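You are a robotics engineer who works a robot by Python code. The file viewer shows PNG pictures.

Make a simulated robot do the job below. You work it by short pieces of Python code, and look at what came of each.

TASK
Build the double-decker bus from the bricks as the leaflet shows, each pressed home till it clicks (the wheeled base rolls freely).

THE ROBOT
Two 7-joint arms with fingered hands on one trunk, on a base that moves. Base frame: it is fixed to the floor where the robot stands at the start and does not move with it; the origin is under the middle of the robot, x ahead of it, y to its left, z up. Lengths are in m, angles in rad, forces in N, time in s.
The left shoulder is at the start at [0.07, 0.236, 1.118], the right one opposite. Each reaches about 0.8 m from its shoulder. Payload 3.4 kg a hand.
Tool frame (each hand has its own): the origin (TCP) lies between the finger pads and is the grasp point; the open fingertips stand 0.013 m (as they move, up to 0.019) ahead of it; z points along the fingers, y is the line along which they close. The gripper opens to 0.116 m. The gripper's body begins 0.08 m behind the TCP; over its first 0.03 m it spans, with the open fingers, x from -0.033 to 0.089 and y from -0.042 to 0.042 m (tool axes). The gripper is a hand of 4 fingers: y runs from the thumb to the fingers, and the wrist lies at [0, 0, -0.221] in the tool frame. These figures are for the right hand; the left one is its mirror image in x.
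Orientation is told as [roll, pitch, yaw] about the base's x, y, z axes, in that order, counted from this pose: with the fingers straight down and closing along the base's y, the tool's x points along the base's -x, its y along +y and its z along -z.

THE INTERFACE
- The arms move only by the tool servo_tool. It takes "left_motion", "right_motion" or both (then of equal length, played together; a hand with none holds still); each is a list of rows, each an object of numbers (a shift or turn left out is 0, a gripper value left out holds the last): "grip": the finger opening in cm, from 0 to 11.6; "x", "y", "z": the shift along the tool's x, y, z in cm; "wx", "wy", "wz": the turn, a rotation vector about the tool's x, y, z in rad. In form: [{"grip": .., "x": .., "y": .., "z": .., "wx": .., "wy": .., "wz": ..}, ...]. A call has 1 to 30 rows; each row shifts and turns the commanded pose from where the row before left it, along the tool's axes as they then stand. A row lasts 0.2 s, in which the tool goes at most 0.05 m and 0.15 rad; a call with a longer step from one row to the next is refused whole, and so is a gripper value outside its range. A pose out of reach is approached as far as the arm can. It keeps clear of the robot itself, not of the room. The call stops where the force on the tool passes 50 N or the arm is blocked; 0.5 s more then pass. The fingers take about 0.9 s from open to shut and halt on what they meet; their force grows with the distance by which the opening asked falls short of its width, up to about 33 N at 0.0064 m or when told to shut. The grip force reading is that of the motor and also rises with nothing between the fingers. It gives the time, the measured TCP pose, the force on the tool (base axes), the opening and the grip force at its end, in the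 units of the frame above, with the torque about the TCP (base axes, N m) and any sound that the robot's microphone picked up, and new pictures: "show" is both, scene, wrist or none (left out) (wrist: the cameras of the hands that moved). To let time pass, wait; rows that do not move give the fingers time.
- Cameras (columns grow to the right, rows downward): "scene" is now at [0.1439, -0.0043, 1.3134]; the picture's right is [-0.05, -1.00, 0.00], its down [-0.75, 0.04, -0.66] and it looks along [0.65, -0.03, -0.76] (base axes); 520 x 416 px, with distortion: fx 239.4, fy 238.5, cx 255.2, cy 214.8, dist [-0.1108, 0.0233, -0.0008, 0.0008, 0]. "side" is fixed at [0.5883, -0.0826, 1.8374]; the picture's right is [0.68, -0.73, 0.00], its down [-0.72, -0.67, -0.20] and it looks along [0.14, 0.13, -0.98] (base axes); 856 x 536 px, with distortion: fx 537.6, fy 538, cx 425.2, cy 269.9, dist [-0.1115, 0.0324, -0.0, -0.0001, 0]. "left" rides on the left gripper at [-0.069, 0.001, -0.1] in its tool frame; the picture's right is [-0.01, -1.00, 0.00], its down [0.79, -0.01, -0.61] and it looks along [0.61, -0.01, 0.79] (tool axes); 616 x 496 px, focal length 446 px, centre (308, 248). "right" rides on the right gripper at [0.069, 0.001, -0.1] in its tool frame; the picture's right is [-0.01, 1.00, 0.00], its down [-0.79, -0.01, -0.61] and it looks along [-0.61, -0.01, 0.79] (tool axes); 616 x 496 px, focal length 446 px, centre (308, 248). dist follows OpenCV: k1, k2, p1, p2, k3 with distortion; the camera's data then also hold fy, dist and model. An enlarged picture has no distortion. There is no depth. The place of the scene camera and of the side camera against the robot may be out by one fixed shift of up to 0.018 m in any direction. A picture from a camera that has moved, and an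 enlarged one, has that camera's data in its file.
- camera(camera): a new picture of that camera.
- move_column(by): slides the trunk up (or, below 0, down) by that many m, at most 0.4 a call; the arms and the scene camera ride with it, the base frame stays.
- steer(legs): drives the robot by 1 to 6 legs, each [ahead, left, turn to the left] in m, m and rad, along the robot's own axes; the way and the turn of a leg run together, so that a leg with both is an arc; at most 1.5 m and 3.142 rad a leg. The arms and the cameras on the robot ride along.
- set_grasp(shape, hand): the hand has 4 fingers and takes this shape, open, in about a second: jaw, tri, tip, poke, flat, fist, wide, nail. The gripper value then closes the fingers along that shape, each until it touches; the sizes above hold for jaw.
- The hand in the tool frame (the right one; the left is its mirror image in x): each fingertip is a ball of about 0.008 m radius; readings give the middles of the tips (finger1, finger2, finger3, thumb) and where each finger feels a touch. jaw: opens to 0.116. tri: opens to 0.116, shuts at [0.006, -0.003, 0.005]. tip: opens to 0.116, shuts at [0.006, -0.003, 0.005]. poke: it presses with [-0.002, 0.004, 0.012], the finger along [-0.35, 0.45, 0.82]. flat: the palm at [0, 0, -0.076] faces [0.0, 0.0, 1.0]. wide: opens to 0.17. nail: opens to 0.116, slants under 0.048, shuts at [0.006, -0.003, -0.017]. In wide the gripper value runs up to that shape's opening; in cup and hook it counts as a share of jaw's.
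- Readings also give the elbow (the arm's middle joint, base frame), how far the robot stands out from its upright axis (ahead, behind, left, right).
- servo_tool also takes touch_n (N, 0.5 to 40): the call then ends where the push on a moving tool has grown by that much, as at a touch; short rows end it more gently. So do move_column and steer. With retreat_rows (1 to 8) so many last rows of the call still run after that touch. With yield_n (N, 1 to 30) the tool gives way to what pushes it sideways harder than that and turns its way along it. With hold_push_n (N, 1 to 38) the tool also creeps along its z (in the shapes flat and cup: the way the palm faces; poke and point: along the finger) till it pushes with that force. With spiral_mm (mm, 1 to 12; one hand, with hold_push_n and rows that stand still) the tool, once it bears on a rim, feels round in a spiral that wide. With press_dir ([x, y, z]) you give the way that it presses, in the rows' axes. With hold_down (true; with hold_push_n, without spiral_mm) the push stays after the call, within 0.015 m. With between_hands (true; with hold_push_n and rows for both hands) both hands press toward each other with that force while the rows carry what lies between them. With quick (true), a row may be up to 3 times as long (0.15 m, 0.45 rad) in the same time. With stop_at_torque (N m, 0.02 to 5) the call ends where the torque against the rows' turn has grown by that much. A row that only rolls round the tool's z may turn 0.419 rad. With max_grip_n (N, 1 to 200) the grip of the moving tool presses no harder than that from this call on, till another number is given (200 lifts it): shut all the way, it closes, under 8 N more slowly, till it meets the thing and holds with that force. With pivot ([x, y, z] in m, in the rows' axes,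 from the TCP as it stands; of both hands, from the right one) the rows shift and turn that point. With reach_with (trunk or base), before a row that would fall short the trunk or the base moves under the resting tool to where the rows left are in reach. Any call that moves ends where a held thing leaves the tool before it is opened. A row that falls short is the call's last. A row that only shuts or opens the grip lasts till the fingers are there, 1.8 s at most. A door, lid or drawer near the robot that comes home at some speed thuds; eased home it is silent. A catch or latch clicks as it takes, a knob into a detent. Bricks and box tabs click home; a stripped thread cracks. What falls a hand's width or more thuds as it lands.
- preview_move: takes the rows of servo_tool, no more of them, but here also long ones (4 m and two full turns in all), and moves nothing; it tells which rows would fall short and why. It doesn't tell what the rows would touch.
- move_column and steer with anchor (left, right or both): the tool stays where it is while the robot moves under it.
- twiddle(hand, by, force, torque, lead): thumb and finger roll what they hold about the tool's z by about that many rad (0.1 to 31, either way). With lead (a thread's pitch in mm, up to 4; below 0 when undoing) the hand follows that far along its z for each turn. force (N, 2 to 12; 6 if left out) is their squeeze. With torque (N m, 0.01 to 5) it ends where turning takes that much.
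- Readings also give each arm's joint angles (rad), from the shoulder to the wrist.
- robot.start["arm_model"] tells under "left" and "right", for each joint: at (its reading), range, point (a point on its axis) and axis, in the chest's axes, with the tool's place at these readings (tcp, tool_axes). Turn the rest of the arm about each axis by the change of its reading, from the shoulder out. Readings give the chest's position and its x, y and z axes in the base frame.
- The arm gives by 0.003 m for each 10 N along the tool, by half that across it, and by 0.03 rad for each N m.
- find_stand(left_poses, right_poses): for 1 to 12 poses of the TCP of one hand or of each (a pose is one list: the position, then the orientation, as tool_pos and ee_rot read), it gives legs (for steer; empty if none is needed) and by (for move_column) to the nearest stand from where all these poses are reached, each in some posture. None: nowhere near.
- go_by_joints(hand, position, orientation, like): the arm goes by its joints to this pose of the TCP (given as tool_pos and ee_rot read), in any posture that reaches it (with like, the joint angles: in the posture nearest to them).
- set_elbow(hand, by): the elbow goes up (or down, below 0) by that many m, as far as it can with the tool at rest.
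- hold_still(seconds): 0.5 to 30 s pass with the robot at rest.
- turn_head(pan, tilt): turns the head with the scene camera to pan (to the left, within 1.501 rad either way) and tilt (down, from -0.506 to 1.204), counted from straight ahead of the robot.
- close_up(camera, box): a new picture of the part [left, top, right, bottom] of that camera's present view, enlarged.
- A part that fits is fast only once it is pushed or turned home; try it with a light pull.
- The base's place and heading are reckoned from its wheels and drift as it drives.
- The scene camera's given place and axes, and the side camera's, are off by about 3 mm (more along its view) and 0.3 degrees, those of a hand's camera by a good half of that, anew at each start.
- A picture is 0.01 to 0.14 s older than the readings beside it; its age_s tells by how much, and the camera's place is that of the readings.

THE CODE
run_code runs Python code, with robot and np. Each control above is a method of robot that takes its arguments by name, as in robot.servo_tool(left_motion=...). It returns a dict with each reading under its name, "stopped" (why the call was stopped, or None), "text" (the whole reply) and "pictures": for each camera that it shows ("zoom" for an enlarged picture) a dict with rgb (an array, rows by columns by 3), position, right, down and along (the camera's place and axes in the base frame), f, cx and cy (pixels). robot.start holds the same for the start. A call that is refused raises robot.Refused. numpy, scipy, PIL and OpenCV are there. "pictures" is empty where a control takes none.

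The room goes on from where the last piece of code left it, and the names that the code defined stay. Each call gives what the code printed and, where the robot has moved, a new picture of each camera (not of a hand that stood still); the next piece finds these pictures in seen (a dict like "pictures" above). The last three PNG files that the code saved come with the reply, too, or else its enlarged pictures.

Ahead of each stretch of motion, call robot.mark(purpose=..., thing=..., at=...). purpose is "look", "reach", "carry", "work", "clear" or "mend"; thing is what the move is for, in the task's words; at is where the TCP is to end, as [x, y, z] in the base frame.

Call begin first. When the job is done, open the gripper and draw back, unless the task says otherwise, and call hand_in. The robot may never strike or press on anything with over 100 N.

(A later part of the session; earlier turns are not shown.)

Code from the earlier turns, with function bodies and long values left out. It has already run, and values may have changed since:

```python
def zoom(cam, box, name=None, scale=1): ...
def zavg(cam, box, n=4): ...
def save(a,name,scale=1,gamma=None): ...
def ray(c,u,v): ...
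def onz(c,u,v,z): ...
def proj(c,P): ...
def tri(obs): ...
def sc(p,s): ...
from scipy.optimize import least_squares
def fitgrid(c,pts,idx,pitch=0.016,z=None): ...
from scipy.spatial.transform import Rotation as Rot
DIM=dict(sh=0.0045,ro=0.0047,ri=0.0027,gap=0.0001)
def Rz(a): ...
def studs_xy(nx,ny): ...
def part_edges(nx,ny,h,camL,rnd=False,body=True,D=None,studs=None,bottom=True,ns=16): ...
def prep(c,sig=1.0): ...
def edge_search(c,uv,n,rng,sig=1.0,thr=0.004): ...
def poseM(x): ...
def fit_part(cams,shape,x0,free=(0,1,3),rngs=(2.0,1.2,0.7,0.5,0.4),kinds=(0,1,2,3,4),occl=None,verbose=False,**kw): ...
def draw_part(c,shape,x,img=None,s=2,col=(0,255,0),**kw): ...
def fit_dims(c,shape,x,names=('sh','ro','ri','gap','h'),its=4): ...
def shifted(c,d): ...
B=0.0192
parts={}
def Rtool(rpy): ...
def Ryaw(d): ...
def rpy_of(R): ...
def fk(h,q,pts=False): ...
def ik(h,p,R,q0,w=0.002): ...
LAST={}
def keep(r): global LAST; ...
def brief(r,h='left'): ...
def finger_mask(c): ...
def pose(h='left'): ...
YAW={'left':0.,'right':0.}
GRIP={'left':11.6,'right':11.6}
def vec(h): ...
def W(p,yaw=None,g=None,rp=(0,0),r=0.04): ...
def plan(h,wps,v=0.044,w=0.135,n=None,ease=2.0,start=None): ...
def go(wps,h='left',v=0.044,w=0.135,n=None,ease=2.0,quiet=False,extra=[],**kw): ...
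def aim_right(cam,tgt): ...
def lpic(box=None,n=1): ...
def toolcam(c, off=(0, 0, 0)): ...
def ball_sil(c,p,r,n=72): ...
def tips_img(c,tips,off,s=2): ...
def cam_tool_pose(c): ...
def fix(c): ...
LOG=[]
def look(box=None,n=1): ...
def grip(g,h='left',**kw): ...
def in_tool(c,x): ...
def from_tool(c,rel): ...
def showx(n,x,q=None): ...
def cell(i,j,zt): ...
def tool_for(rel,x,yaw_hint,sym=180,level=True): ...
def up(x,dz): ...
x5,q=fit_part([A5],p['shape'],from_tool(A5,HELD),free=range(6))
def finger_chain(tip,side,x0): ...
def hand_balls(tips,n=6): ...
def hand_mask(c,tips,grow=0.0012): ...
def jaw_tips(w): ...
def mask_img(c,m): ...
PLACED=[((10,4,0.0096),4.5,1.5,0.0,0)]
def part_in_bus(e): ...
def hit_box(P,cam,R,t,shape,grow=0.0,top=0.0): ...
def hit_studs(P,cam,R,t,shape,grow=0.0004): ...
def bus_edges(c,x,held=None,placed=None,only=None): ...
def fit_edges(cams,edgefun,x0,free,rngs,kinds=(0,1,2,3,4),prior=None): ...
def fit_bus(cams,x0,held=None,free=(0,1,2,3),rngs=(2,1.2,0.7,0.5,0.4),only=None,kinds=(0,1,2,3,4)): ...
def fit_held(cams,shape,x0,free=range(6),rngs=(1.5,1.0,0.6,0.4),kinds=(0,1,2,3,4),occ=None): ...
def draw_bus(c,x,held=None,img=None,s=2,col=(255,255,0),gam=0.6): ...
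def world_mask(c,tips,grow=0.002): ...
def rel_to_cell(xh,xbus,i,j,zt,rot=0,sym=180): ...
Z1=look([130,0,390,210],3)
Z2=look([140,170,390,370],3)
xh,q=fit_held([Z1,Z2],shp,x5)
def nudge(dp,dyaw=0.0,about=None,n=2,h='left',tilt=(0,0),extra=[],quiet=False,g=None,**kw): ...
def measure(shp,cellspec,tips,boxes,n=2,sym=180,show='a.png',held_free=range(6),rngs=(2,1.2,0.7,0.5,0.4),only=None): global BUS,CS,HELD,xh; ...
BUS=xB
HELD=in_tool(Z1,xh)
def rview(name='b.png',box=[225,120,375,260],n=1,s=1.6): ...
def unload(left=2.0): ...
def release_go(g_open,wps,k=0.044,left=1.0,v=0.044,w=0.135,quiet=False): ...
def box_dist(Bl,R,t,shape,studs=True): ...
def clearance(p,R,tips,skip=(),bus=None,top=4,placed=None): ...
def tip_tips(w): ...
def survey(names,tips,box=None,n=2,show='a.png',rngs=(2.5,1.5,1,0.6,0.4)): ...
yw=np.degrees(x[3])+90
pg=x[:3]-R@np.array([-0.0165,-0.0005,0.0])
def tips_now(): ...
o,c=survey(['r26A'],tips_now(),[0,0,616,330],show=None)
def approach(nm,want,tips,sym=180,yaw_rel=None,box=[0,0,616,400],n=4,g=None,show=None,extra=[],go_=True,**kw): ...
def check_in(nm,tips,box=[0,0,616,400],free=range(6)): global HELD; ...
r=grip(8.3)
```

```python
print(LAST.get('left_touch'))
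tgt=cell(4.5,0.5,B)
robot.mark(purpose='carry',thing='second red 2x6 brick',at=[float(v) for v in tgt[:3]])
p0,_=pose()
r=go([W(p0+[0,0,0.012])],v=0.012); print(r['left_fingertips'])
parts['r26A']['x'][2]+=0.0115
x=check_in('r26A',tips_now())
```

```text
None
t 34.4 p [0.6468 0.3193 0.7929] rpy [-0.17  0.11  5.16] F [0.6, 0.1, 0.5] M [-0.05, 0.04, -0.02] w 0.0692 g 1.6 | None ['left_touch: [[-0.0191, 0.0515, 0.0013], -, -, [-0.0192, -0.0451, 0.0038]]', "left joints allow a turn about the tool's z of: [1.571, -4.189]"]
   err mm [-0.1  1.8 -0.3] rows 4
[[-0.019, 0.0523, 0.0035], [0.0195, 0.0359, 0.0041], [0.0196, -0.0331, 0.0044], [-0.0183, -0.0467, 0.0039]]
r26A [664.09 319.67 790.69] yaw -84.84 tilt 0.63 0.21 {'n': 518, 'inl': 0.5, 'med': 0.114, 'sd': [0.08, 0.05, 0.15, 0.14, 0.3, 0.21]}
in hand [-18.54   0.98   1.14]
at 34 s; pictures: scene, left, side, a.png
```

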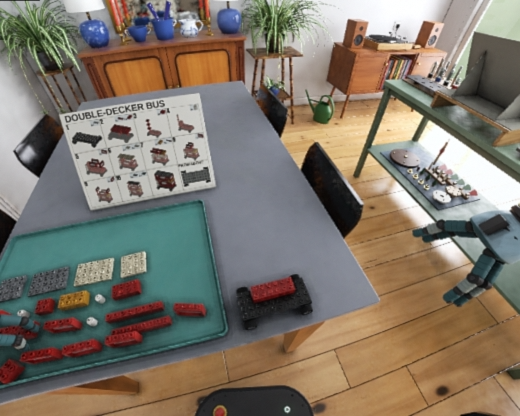

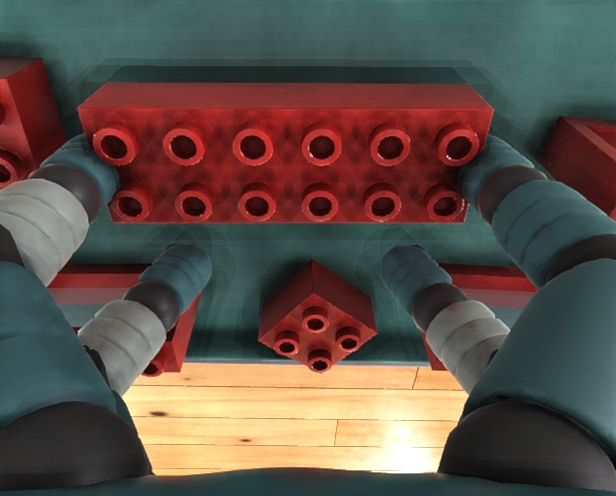

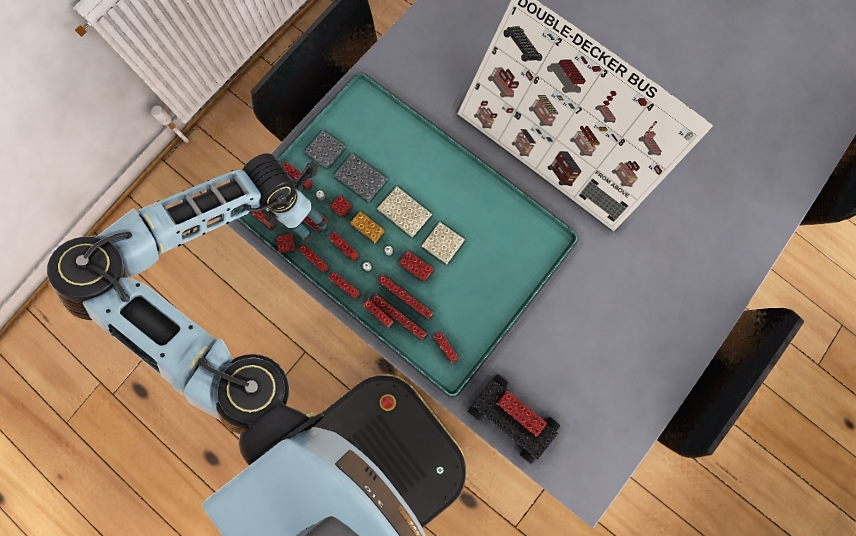

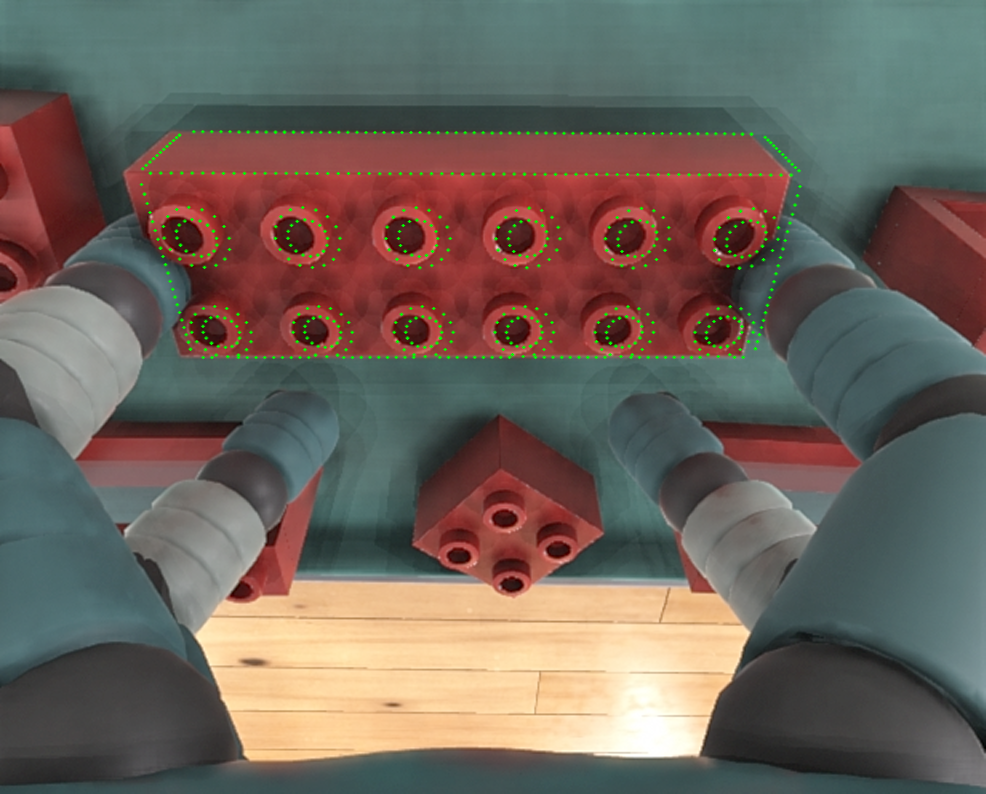

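```python
parts['r26A']['x'][1]+=0.0025
x=check_in('r26A',tips_now()); shp=parts['r26A']['shape']
pt,e,TG=tool_for(HELD,up(tgt,0.0115),3,level=False); print(pt,e,clearance(pt-[0,0,0.0115],Ryaw(e[2]),tips_now(),skip=['r26A']))
p0,_=pose()
r=go([W(p0+[0,0,0.062],r=0.025),W([pt[0],pt[1],0.855],e[2],r=0.025),W(pt,e[2])])
BOXW=[[60,0,330,230],[290,0,560,230]]
d,dy=measure(shp,(4.5,0.5,B),tips_now(),BOXW)
rview();
```

```text
r26A [664.13 321.59 790.7 ] yaw -84.92 tilt 0.71 0.95 {'n': 702, 'inl': 0.9, 'med': 0.06, 'sd': [0.04, 0.03, 0.08, 0.07, 0.15, 0.13]}
in hand [-18.75   2.89   1.13]
[ 0.61458399 -0.27445797  0.81992949] [0.         0.         3.13770931] [(4.9, 'bus0', 3), (7.7, 'bus1', 0), (104.8, 'wG', 0), (181.8, 'l8B', 0)]
t 36.6 p [0.637  0.1276 0.8516] rpy [0.29 0.   4.58] F [0.7, -0.2, 0.7] M [0.05, 0.01, 0.01] w 0.0701 g 0.7 | None ['left_touch: [[-0.0191, 0.0514, 0.0017], -, -, [-0.018, -0.0445, 0.0036]]', 'left hand out of reach, approached as far as the arm can: row 7 (row 7: joint 4 at its end (1 is at the shoulder); short by 0.011 m and 0.0 rad)', "left joints allow a turn about the tool's z of: [2.269, -3.491]"]
   err mm [ 22.42 402.06  31.67] rows 18
held [655.03 131.67 850.68] yaw -85.37 tilt 0.80 0.99 {'n': 828, 'inl': 0.93, 'med': 0.056, 'sd': [0.04, 0.03, 0.08, 0.07, 0.14, 0.12]}
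Traceback (most recent call last):
  File "code28", line 18, in measure
    xB,q=fit_bus(CS,BUS,(shp,xh),rngs=rngs,only=only);showx('bus ',xB,q); BUS=xB
         ~~~~~~~^^^^^^^^^^^^^^^^^^^^^^^^^^^^^^^^^^^^^
  File "code26", line 57, in fit_bus
    return fit_edges(cams,lambda c,x:bus_edges(c,x,held,only=only),x0,free,rngs,kinds)
  File "code26", line 52, in fit_edges
    r=least_squares(res,x[free],loss='cauchy',f_scale=max(rg*0.3,0.08),x_scale=[0.001 if f<3 else 0.03 for f in free])
  File "code26", line 51, in res
    return np.concatenate(o)
           ~~~~~~~~~~~~~~^^^
ValueError: need at least one array to concatenate
at 37 s; pictures: scene, left, side, a.png
```

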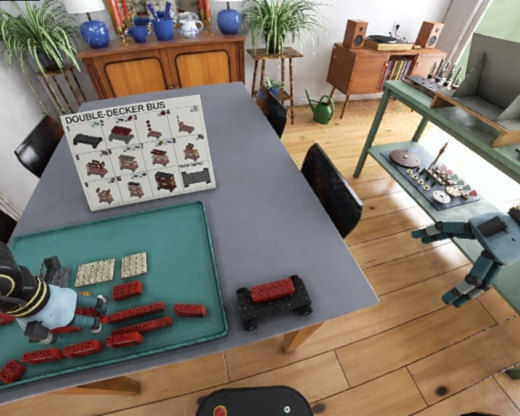

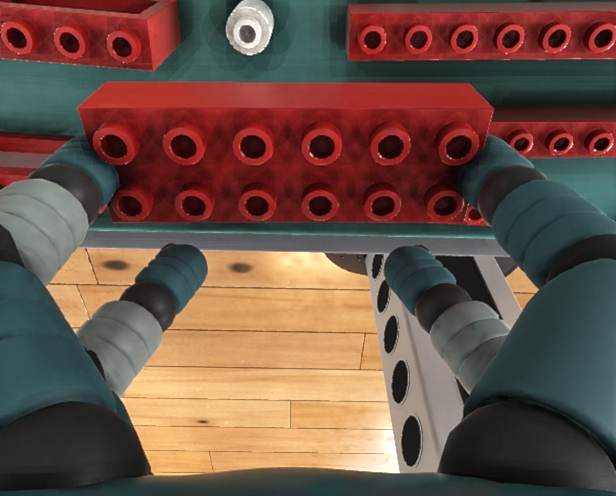

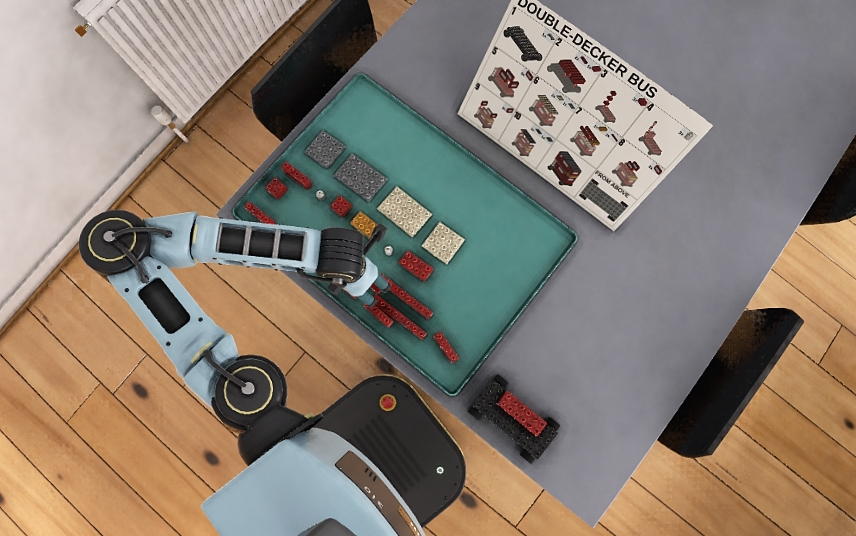

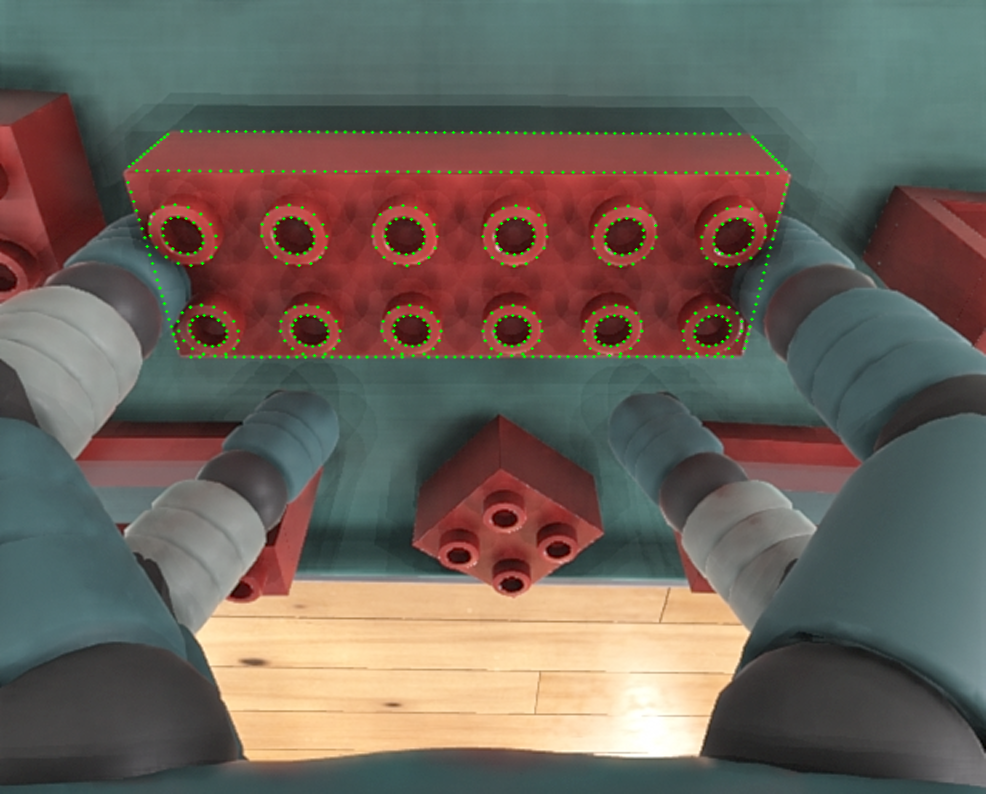

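```python
def pre_ok(rows,h='left'):
    t=robot.preview_move(**{h+'_motion':rows[:30]})['text']
    if not t.startswith('every row is in reach'): raise RuntimeError(t)
def go(wps,h='left',v=0.044,w=0.135,n=None,ease=2.0,quiet=False,extra=[],**kw):
    rows,X=plan(h,wps,v,w,n,ease); pre_ok(rows,h)
    r=keep(robot.servo_tool(**{h+'_motion':rows+extra},**kw))
    YAW[h]=np.degrees(X[-1,5]);GRIP[h]=X[-1,6]
    err=np.array(r[h+'_tool_pos'])-X[-1,:3]
    if not quiet: brief(r,h); print('   err mm',(err*1000).round(2),'rows',len(rows))
    if np.linalg.norm(err)>0.012 and not kw: raise RuntimeError('fell short')
    return r
q=np.array(LAST['left_joint angles']);print(q,LAST['chest position']); q[3]=2.513; o_=fk('left',q,True)[2]; print('min wrist dist',np.linalg.norm(o_[5]-o_[1]))
r=go([W([0.685,0.06,0.855],r=0.08),W([pt[0]+0.005,pt[1]+0.01,0.852],e[2],r=0.025),W(pt,e[2])])
d,dy=measure(shp,(4.5,0.5,B),tips_now(),BOXW)
rview();
```

```text
[ 1.253  1.785 -1.477  2.512 -1.712  1.393 -0.599] [0.3091, -0.157, 1.1203]
min wrist dist 0.23467830625149727
t 39.5 p [ 0.6132 -0.2755  0.8215] rpy [-0.11 -0.34  3.21] F [-1.0, 0.4, 2.5] M [-0.08, -0.05, 0.0] w 0.0694 g 1.3 | None ['left_touch: [[-0.0192, 0.0511, 0.0016], -, -, [-0.0187, -0.0451, 0.0037]]', "left joints allow a turn about the tool's z of: [3.316, -2.793]"]
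   err mm [-1.38 -1.04  1.57] rows 12
held [ 631.99 -272.43  821.97] yaw -86.09 tilt -0.14 -1.11 {'n': 492, 'inl': 0.42, 'med': 0.122, 'sd': [0.1, 0.05, 0.17, 0.16, 0.28, 0.3]}
bus  [ 648.99 -270.24  789.36] yaw -87.54 tilt 0.00 0.00 {'n': 326, 'inl': 0.55, 'med': 0.122, 'sd': [0.07, 0.07, 0.15, 0.07]}
off along/across/up [ 1.46 -1.08 13.41] yaw 1.45 in hand [-19.15   2.77   0.31]
at 40 s; pictures: scene, left, side, a.png, b.png
```

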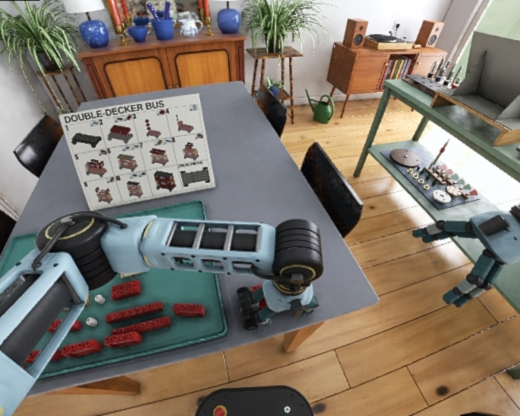

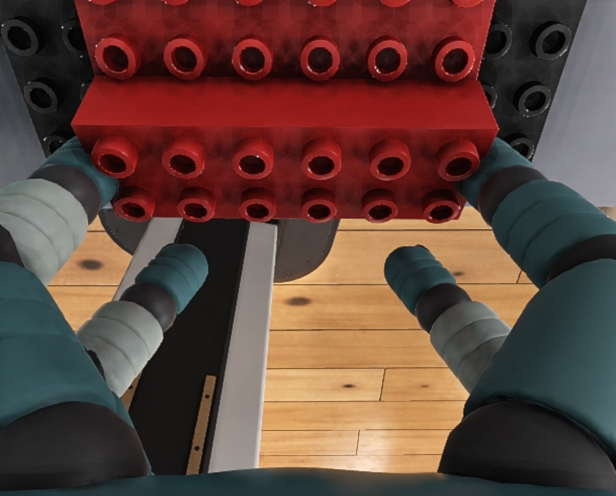

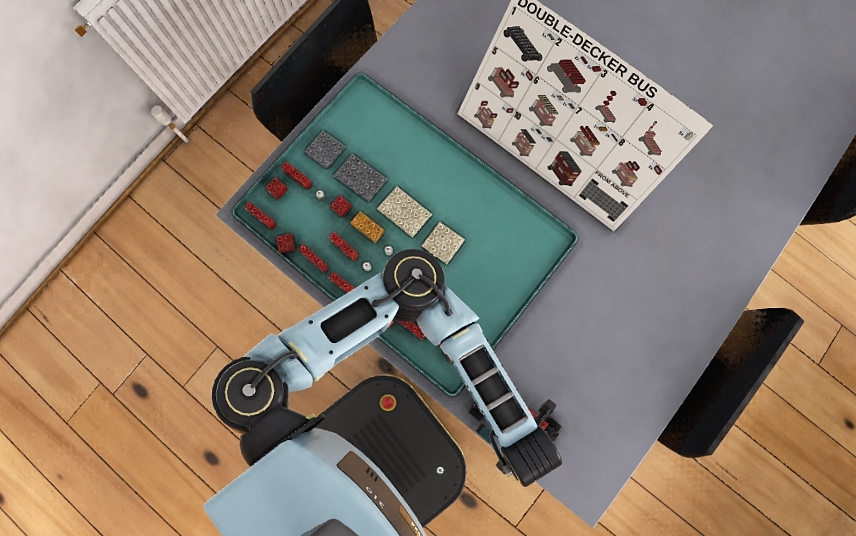

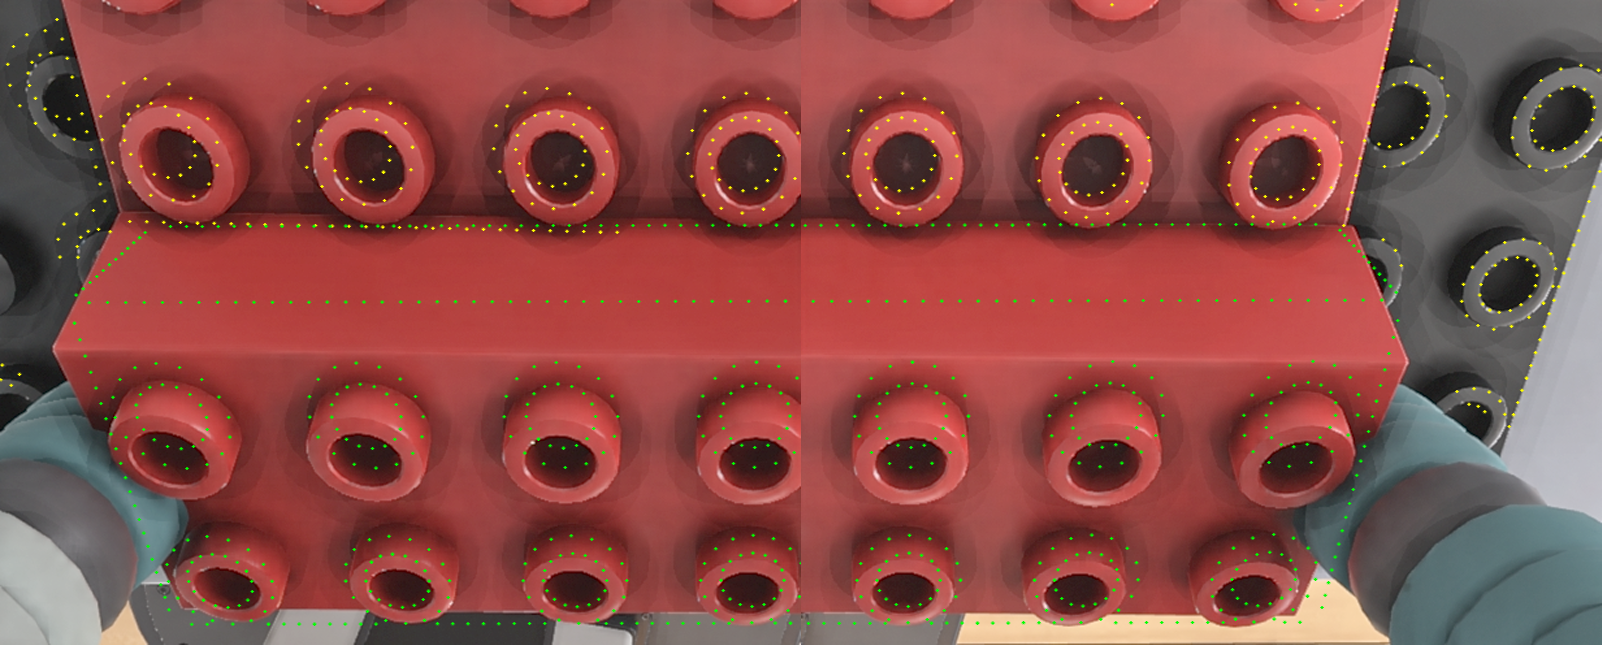

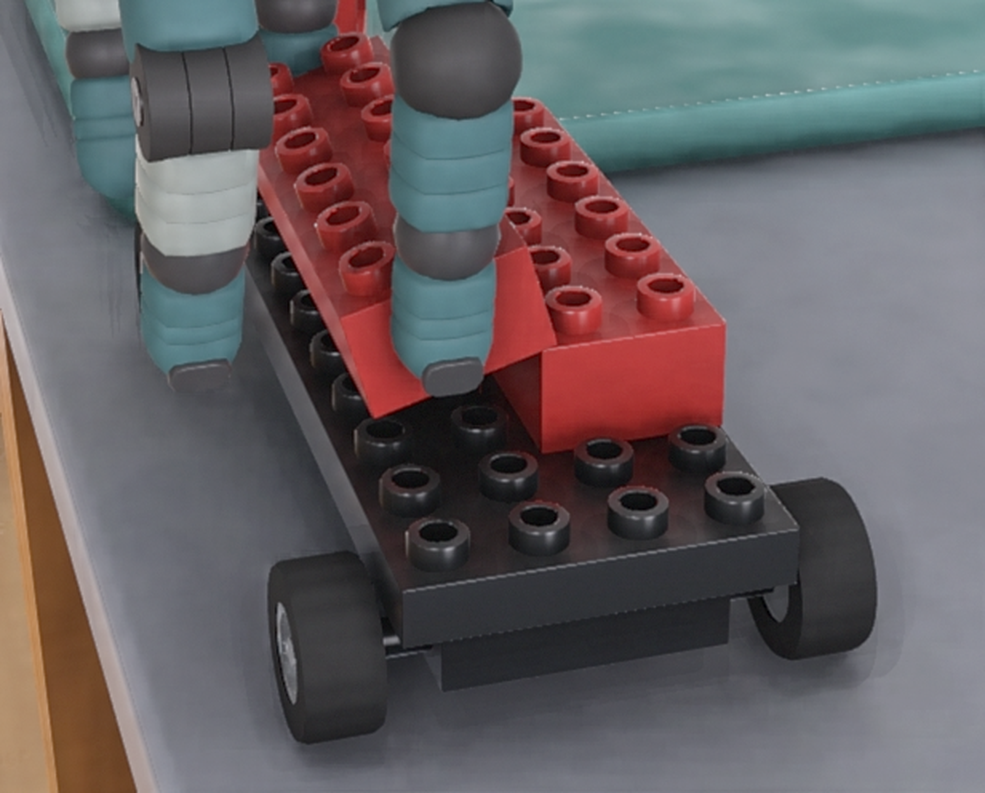

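```python
xg=xh.copy(); best=None
for a in (-12,-15,-18,-21):
    R_,t_=poseM(xh); ax=np.array([-np.sin(np.radians(3.3)),np.cos(np.radians(3.3)),0]); dR=Rot.from_rotvec(ax*np.radians(a)).as_matrix()
    piv=t_-[0,0,0.004]; x0=np.r_[piv+dR@(t_-piv),xh[3],np.radians(a)*ax[0],np.radians(a)*ax[1]]
    x_,q=fit_held(CS,shp,x0,rngs=(2.5,1.5,1,0.6,0.4)); showx(str(a),x_,q)
    if best is None or q['inl']>best[1]: best=(x_,q['inl'])
xh=best[0]; HELD=in_tool(CS[0],xh)
def fit_bus_multi(cams,x0,held,spread=0.002,**kw):
    best=None
    for dx,dy_,dz in [(0,0,0),(1,0,0),(-1,0,0),(0,1,0),(0,-1,0)]:
        x_,q=fit_bus(cams,x0+spread*np.array([dx,dy_,dz,0,0,0]),held,**kw)
        if best is None or q['inl']>best[1]['inl']: best=(x_,q)
        if q['inl']>0.8: break
    return best
xB,q=fit_bus_multi(CS,np.array([0.6485,-0.2705,0.7877,np.radians(-86.85),0,0]),(shp,xh));showx('bus',xB,q); BUS=xB
print(rel_to_cell(xh,xB,4.5,0.5,B),HELD[0]*1000)
save(np.hstack([draw_bus(c,xB,(shp,xh),s=1.3) for c in CS]),'a.png')
```

```text
-12 [ 630.05 -272.35  821.89] yaw -87.15 tilt 1.09 -15.79 {'n': 757, 'inl': 0.88, 'med': 0.064, 'sd': [0.05, 0.03, 0.09, 0.1, 0.11, 0.17]}
-15 [ 630.05 -272.35  821.89] yaw -87.15 tilt 1.09 -15.78 {'n': 757, 'inl': 0.88, 'med': 0.064, 'sd': [0.05, 0.03, 0.09, 0.1, 0.11, 0.17]}
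-18 [ 630.05 -272.35  821.89] yaw -87.15 tilt 1.09 -15.78 {'n': 757, 'inl': 0.88, 'med': 0.064, 'sd': [0.05, 0.03, 0.09, 0.1, 0.11, 0.17]}
-21 [ 630.05 -272.35  821.89] yaw -87.15 tilt 1.09 -15.78 {'n': 757, 'inl': 0.88, 'med': 0.064, 'sd': [0.05, 0.03, 0.09, 0.1, 0.11, 0.17]}
bus [ 647.45 -271.03  788.17] yaw -86.59 tilt 0.00 0.00 {'n': 396, 'inl': 0.89, 'med': 0.09, 'sd': [0.05, 0.04, 0.13, 0.05]}
(array([ 0.00029284, -0.00144904,  0.01451979]), np.float64(-0.55480548483348)) [-17.22043661   2.96106615   0.37205705]
at 40 s; pictures: a.png
```

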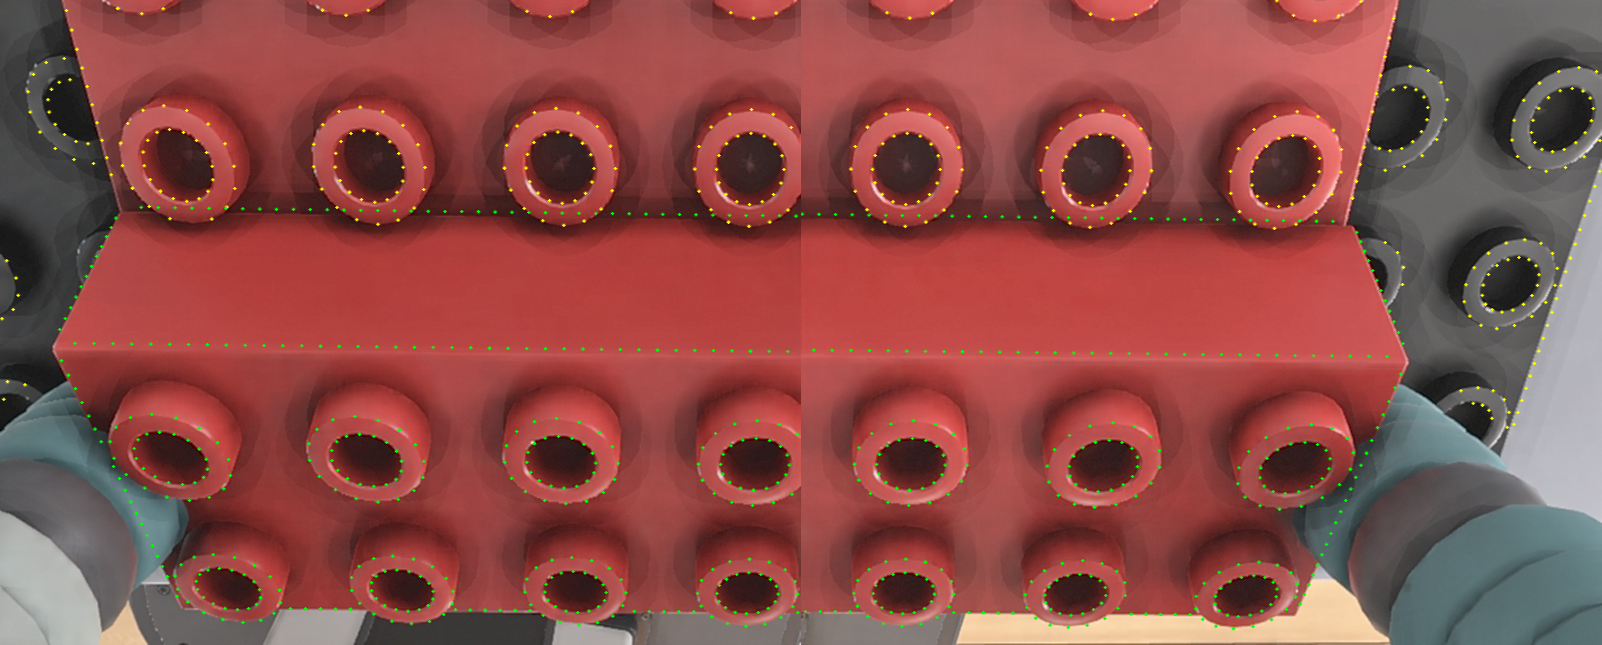

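```python
def fit_dims6(cams,shape,x,its=4):
    names=('sh','ro','ri','gap','h'); nx,ny,h=shape[:3]; D=dict(DIM); D['h']=h; x=np.array(x)
    for it in range(its):
        O=[]
        for c in cams:
            R,t=poseM(x); camL=R.T@(c['position']-t)
            P,T,K=part_edges(nx,ny,D['h'],camL,D=D,ns=32)
            Wp=P@R.T+t; uv=proj(c,Wp); d=proj(c,Wp+(T@R.T)*1e-4)-uv; d/=np.linalg.norm(d,axis=1,keepdims=True)
            n=np.stack([-d[:,1],d[:,0]],1); ppm=c['f']/np.linalg.norm(camL)/1000
            off,ok,b=edge_search(c,uv,n,max((0.9 if it<2 else 0.4)*ppm,1.5),sig=1.6); q=uv+n*off[:,None]
            J={k:np.zeros_like(P) for k in names}; rad=np.stack([T[:,1],-T[:,0],0*T[:,0]],1)
            J['sh'][K<2,2]=1; J['ri'][K==0]=rad[K==0]; J['ro'][K==1]=rad[K==1]
            m=(K==2)|(K==3); J['gap'][m]=-rad[m]; J['gap'][K==4,:2]=-np.sign(P[K==4,:2]); J['h'][K==3,2]=-1
            O.append((c,P,J,q,n,ppm,b,ok))
        def res(v):
            R,t=poseM(v[:6])
            return np.concatenate([(((proj(c,(P+sum(J[k]*v[6+i] for i,k in enumerate(names)))@R.T+t)-q)*n).sum(1)/ppm*np.sqrt(np.clip(b/0.03,.1,1)))[ok] for c,P,J,q,n,ppm,b,ok in O])
        r=least_squares(res,np.r_[x,np.zeros(5)],loss='cauchy',f_scale=0.12,x_scale=0.001); x=r.x[:6]
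        for i,k in enumerate(names): D[k]+=r.x[6+i]
    showx('',x,({k:round(float(v)*1000,2) for k,v in D.items()},round(float(np.median(np.abs(r.fun))),3)))
fit_dims6(CS,shp,xh)
fit_dims6([Z1,Z2],shp,x5)
cc=[c for c in LOG if abs(c['f']-LOG[-1]['f'])>1 and 'mask' in c and c['tp'][1]>0.3 and c['tp'][2]<0.785]
fit_dims6(cc[:1],shp,np.array([0.66456,0.3172,0.77943,np.radians(-85.2),0,0]))
```

```text
[ 630.1  -272.37  822.88] yaw -87.12 tilt 1.09 -16.40 ({'sh': 3.92, 'ro': 4.62, 'ri': 2.91, 'gap': 0.36, 'h': 19.12}, 0.041)
 [ 663.18 -267.34  817.97] yaw 93.93 tilt -0.47 0.14 ({'sh': 4.42, 'ro': 4.65, 'ri': 2.92, 'gap': 0.23, 'h': 19.29}, 0.036)
 [664.65 317.19 779.91] yaw -85.19 tilt 0.32 0.35 ({'sh': 4.1, 'ro': 4.69, 'ri': 2.88, 'gap': 0.19, 'h': 19.1}, 0.05)
at 40 s; pictures: none, as the robot has not moved
```

```python
DIM.update(sh=0.0041,ro=0.00465,ri=0.0029,gap=0.0002)
for q in parts.values(): q['x'][2]+=0.0005
xh,q=fit_held(CS,shp,xh);showx('held',xh,q); HELD=in_tool(CS[0],xh)
BUS,q=fit_bus(CS,BUS,(shp,xh));showx('bus',BUS,q)
def to_cell_wp(cellspec,off,c,yaw_hint=None,sym=180,level=True,r=0.002,g=None):
    """waypoint (in reading coordinates) that brings the held part to its cell plus off (bus axes)"""
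    i,j,zt=cellspec[:3]; rot=cellspec[3] if len(cellspec)>3 else 0
    x=cell(i,j,zt); x[3]+=np.pi/2*rot; x[:3]+=poseM(BUS)[0]@np.array(off)
    pt,e,_=tool_for(HELD,x,YAW['left'] if yaw_hint is None else yaw_hint,sym,level)
    pc,Rc=cam_tool_pose(c); v=vec('left'); ec=np.degrees(rpy_of(Rc)); de=(np.degrees(v[3:6])-ec+180)%360-180
    return W(pt+(v[:3]-pc),e[2]+de[2],g=g,rp=e[:2]+de[:2],r=r)
w1=to_cell_wp((4.5,0.5,B),[0,-0.002,0.011],CS[0]); print(w1)
p0,_=pose()
robot.mark(purpose='mend',thing='second red 2x6 brick',at=[float(v) for v in w1['p']])
r=go([W(p0+[-0.0045,0,0.002],rp=None,r=0.001),w1],v=0.003,w=0.09)
d,dy=measure(shp,(4.5,0.5,B),tips_now(),BOXW)
rview();
```

```text
held [ 629.98 -272.37  822.44] yaw -87.13 tilt 1.11 -16.17 {'n': 758, 'inl': 0.85, 'med': 0.05, 'sd': [0.05, 0.03, 0.08, 0.09, 0.11, 0.17]}
bus [ 647.45 -271.03  788.65] yaw -86.60 tilt 0.00 0.00 {'n': 395, 'inl': 0.89, 'med': 0.066, 'sd': [0.04, 0.03, 0.1, 0.05]}
{'p': array([ 0.61334044, -0.27534   ,  0.82271661]), 'yaw': np.float64(3.7171847437883514), 'g': None, 'rp': array([-0.31690265, 15.85926915]), 'r': 0.002}
t 41.9 p [ 0.6144 -0.2724  0.8214] rpy [-0.06 15.81  3.55] F [0.4, 0.2, 0.3] M [-0.03, 0.01, 0.01] w 0.0695 g 0.4 | None ['left_touch: [[-0.0192, 0.0506, 0.0017], -, -, [-0.0193, -0.0456, 0.0041]]', "left joints allow a turn about the tool's z of: [3.142, -2.793]"]
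   err mm [ 1.06  2.94 -1.32] rows 7
held [ 631.2  -269.39  816.85] yaw -87.27 tilt 1.02 1.01 {'n': 528, 'inl': 0.55, 'med': 0.091, 'sd': [0.14, 0.05, 0.13, 0.2, 0.2, 0.3]}
bus  [ 646.38 -269.27  788.04] yaw -86.56 tilt 0.00 0.00 {'n': 402, 'inl': 0.79, 'med': 0.062, 'sd': [0.07, 0.04, 0.1, 0.07]}
off along/across/up [-0.79  0.84  9.61] yaw -0.71 in hand [-18.1    2.84  -0.71]
at 42 s; pictures: scene, left, side, a.png, b.png
```

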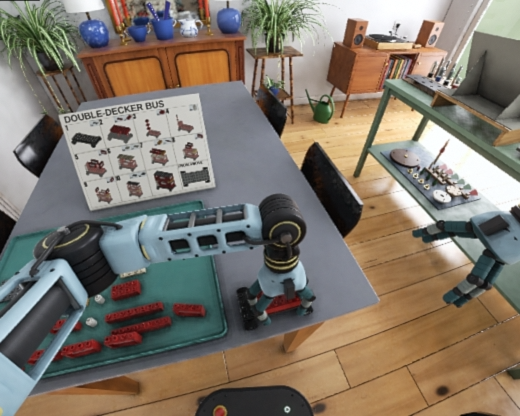

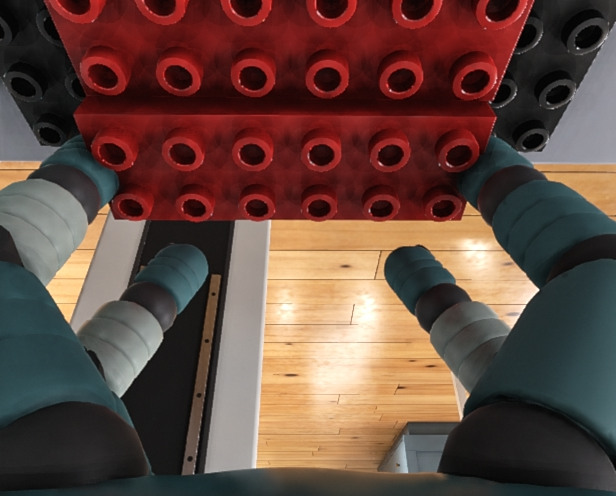

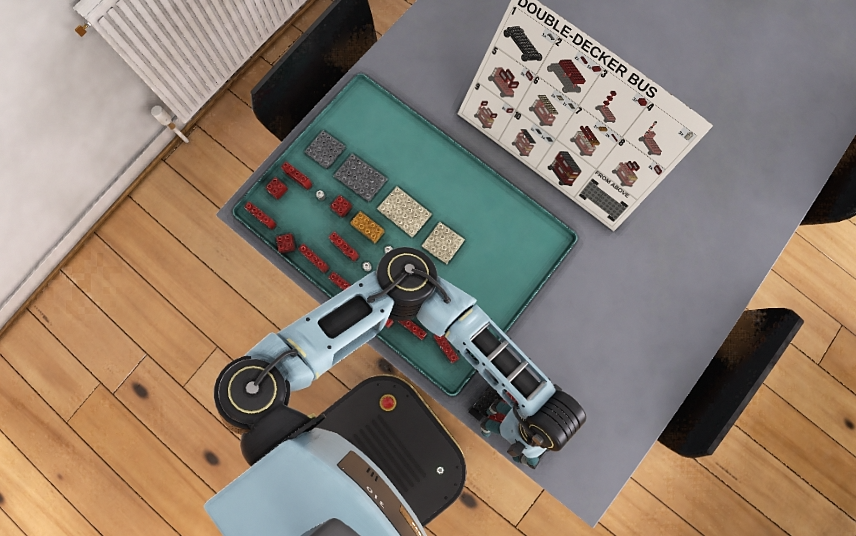

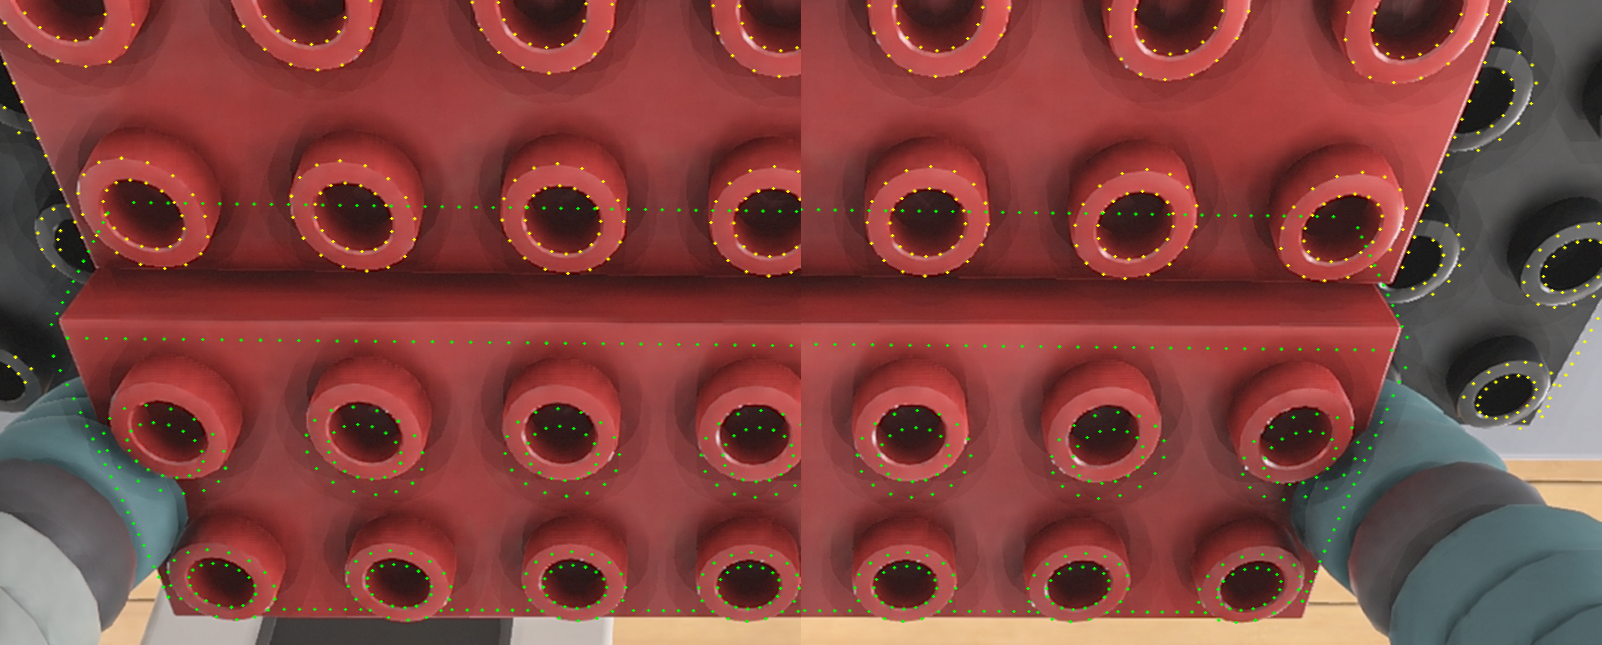

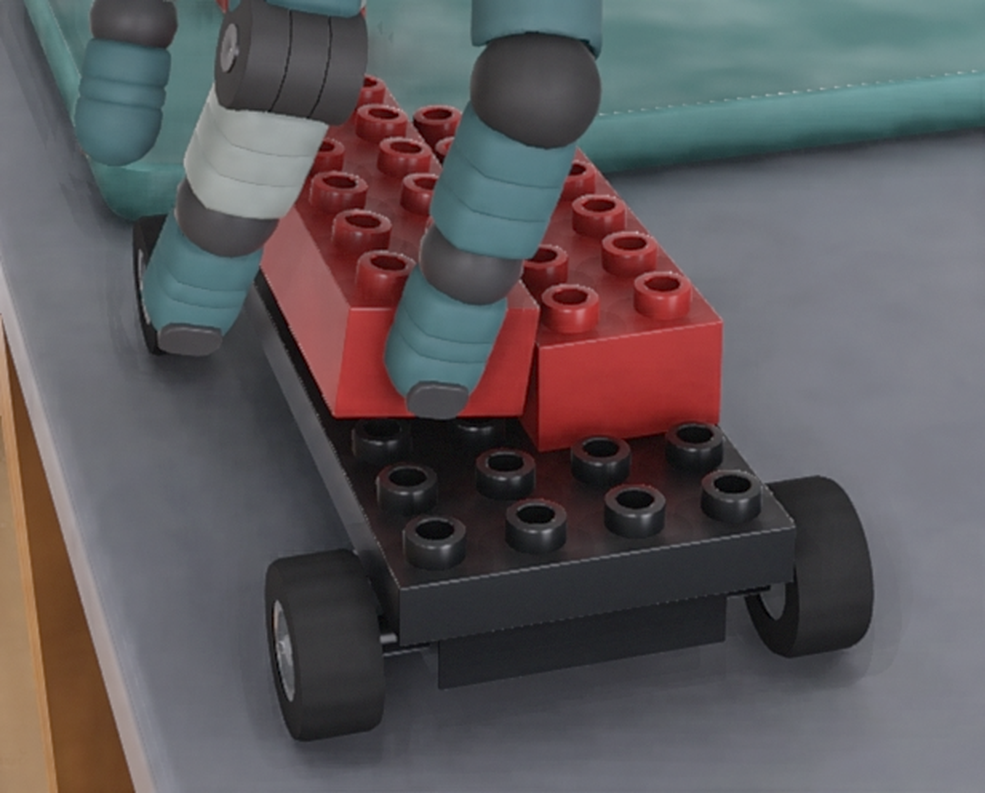

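```python
def fit_held_multi(cams,shape,x0,free=range(6),good=0.78,occ=None,tilts=(0,4,-4,8,-8,12,-12)):
    pc,Rc=cam_tool_pose(cams[0]); ax=Rc[:,1]; best=None; R_,t_=poseM(x0)
    cands=[]
    for a in tilts:
        dR=Rot.from_rotvec(ax*np.radians(a)).as_matrix(); piv=t_-[0,0,0.004]
        cands.append((piv+dR@(t_-piv),dR@R_))
    for v in ([0,.002,0],[0,-.002,0],[.002,0,0],[-.002,0,0],[0,0,.003],[0,0,-.003]): cands.append((t_+Rc@np.array(v),R_))
    for t,Rb in cands:
        yaw=np.arctan2(Rb[1,0],Rb[0,0]); rv=Rot.from_matrix(Rb@Rz(yaw).T).as_rotvec()
        x_,q=fit_held(cams,shape,np.r_[t,yaw+rv[2],rv[0],rv[1]],free=free,rngs=(2,1.3,0.8,0.5,0.4),occ=occ)
        if best is None or q['inl']>best[1]['inl']: best=(x_,q)
        if q['inl']>good: break
    return best
def bus_boxes(x=None):
    x=BUS if x is None else x; out=[]
    for e in PLACED:
        y=np.array(x).copy(); R,t=poseM(x); y[:3]=t+R@part_in_bus(e)[1]; y[3]+=np.pi/2*e[4]; out.append((e[0],y))
    return out
def measure(shp,cellspec,tips,boxes,n=2,sym=180,show='a.png',held_free=range(6),rngs=(2,1.2,0.7,0.5,0.4),only=None,good=0.78):
    global HELD,BUS,xh,CS
    CS=[look(b,n) for b in boxes]
    for c in CS: c['mask']=hand_mask(c,tips)
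    xh,q=fit_held_multi(CS,shp,from_tool(CS[0],HELD),free=held_free,occ=bus_boxes(),good=good);showx('held',xh,q); HELD=in_tool(CS[0],xh)
    xB,q=fit_bus_multi(CS,BUS,(shp,xh),rngs=rngs,only=only);showx('bus ',xB,q); BUS=xB
    d,dy=rel_to_cell(xh,xB,*cellspec,sym=sym); print('off along/across/up',(d*1000).round(2),'yaw',round(dy,2),'in hand',(HELD[0]*1000).round(2))
    if show: save(np.hstack([draw_bus(c,xB,(shp,xh),s=2.6/len(CS) if len(CS)>1 else 1.6) for c in CS]),show)
    return d,dy
d,dy=measure(shp,(4.5,0.5,B),tips_now(),BOXW)
print(fit_bus(CS,BUS,(shp,xh),free=range(6)))
```

```text
held [ 631.22 -269.28  816.01] yaw -86.58 tilt 0.10 8.28 {'n': 717, 'inl': 0.99, 'med': 0.035, 'sd': [0.08, 0.02, 0.07, 0.1, 0.13, 0.19]}
bus  [ 646.28 -269.23  787.89] yaw -86.62 tilt 0.00 0.00 {'n': 451, 'inl': 0.92, 'med': 0.059, 'sd': [0.06, 0.03, 0.09, 0.06]}
off along/across/up [-0.84  0.97  8.91] yaw 0.04 in hand [-18.36   2.95   0.09]
(array([ 0.64648295, -0.26915544,  0.78787497, -1.51415367,  0.0038069 ,
       -0.00758287]), {'n': 456, 'inl': 0.97, 'med': 0.037, 'sd': [0.08, 0.03, 0.07, 0.05, 0.07, 0.14]})
at 42 s; pictures: a.png
```

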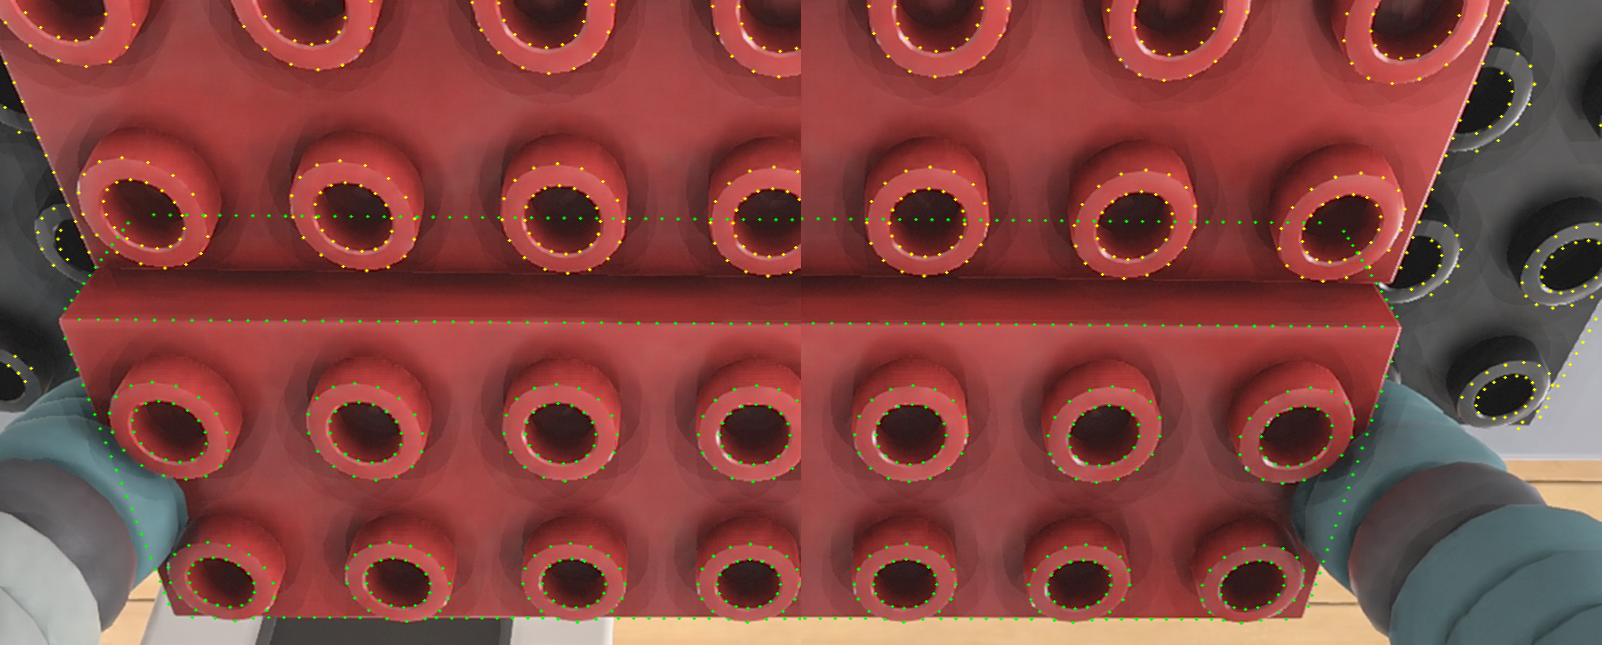

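```python
w1=to_cell_wp((4.5,0.5,B),[0,-0.0007,0.0065],CS[0]); print(w1)
r=go([w1],v=0.003,w=0.07)
d,dy=measure(shp,(4.5,0.5,B),tips_now(),BOXW)
rview();
```

```text
{'p': array([ 0.61223121, -0.27331526,  0.81643241]), 'yaw': np.float64(3.385455110489829), 'g': None, 'rp': array([-0.68913568,  7.55367089]), 'r': 0.002}
t 43.3 p [ 0.6127 -0.2738  0.8164] rpy [-1.03  8.08  3.61] F [-0.2, -0.1, 0.1] M [0.0, 0.03, -0.03] w 0.0695 g 1.0 | None ['left_touch: [[-0.0189, 0.0508, 0.0022], -, -, [-0.0192, -0.0455, 0.004]]', "left joints allow a turn about the tool's z of: [3.142, -2.967]"]
   err mm [ 0.47 -0.48 -0.03] rows 5
held [ 629.06 -271.36  813.99] yaw -86.59 tilt -0.34 0.36 {'n': 716, 'inl': 0.98, 'med': 0.034, 'sd': [0.07, 0.02, 0.09, 0.1, 0.13, 0.19]}
bus  [ 646.18 -270.73  788.06] yaw -86.64 tilt 0.00 0.00 {'n': 468, 'inl': 0.94, 'med': 0.075, 'sd': [0.05, 0.03, 0.08, 0.05]}
off along/across/up [-0.37 -1.12  6.72] yaw 0.05 in hand [-18.35   2.95   0.11]
at 43 s; pictures: scene, left, side, a.png, b.png
```

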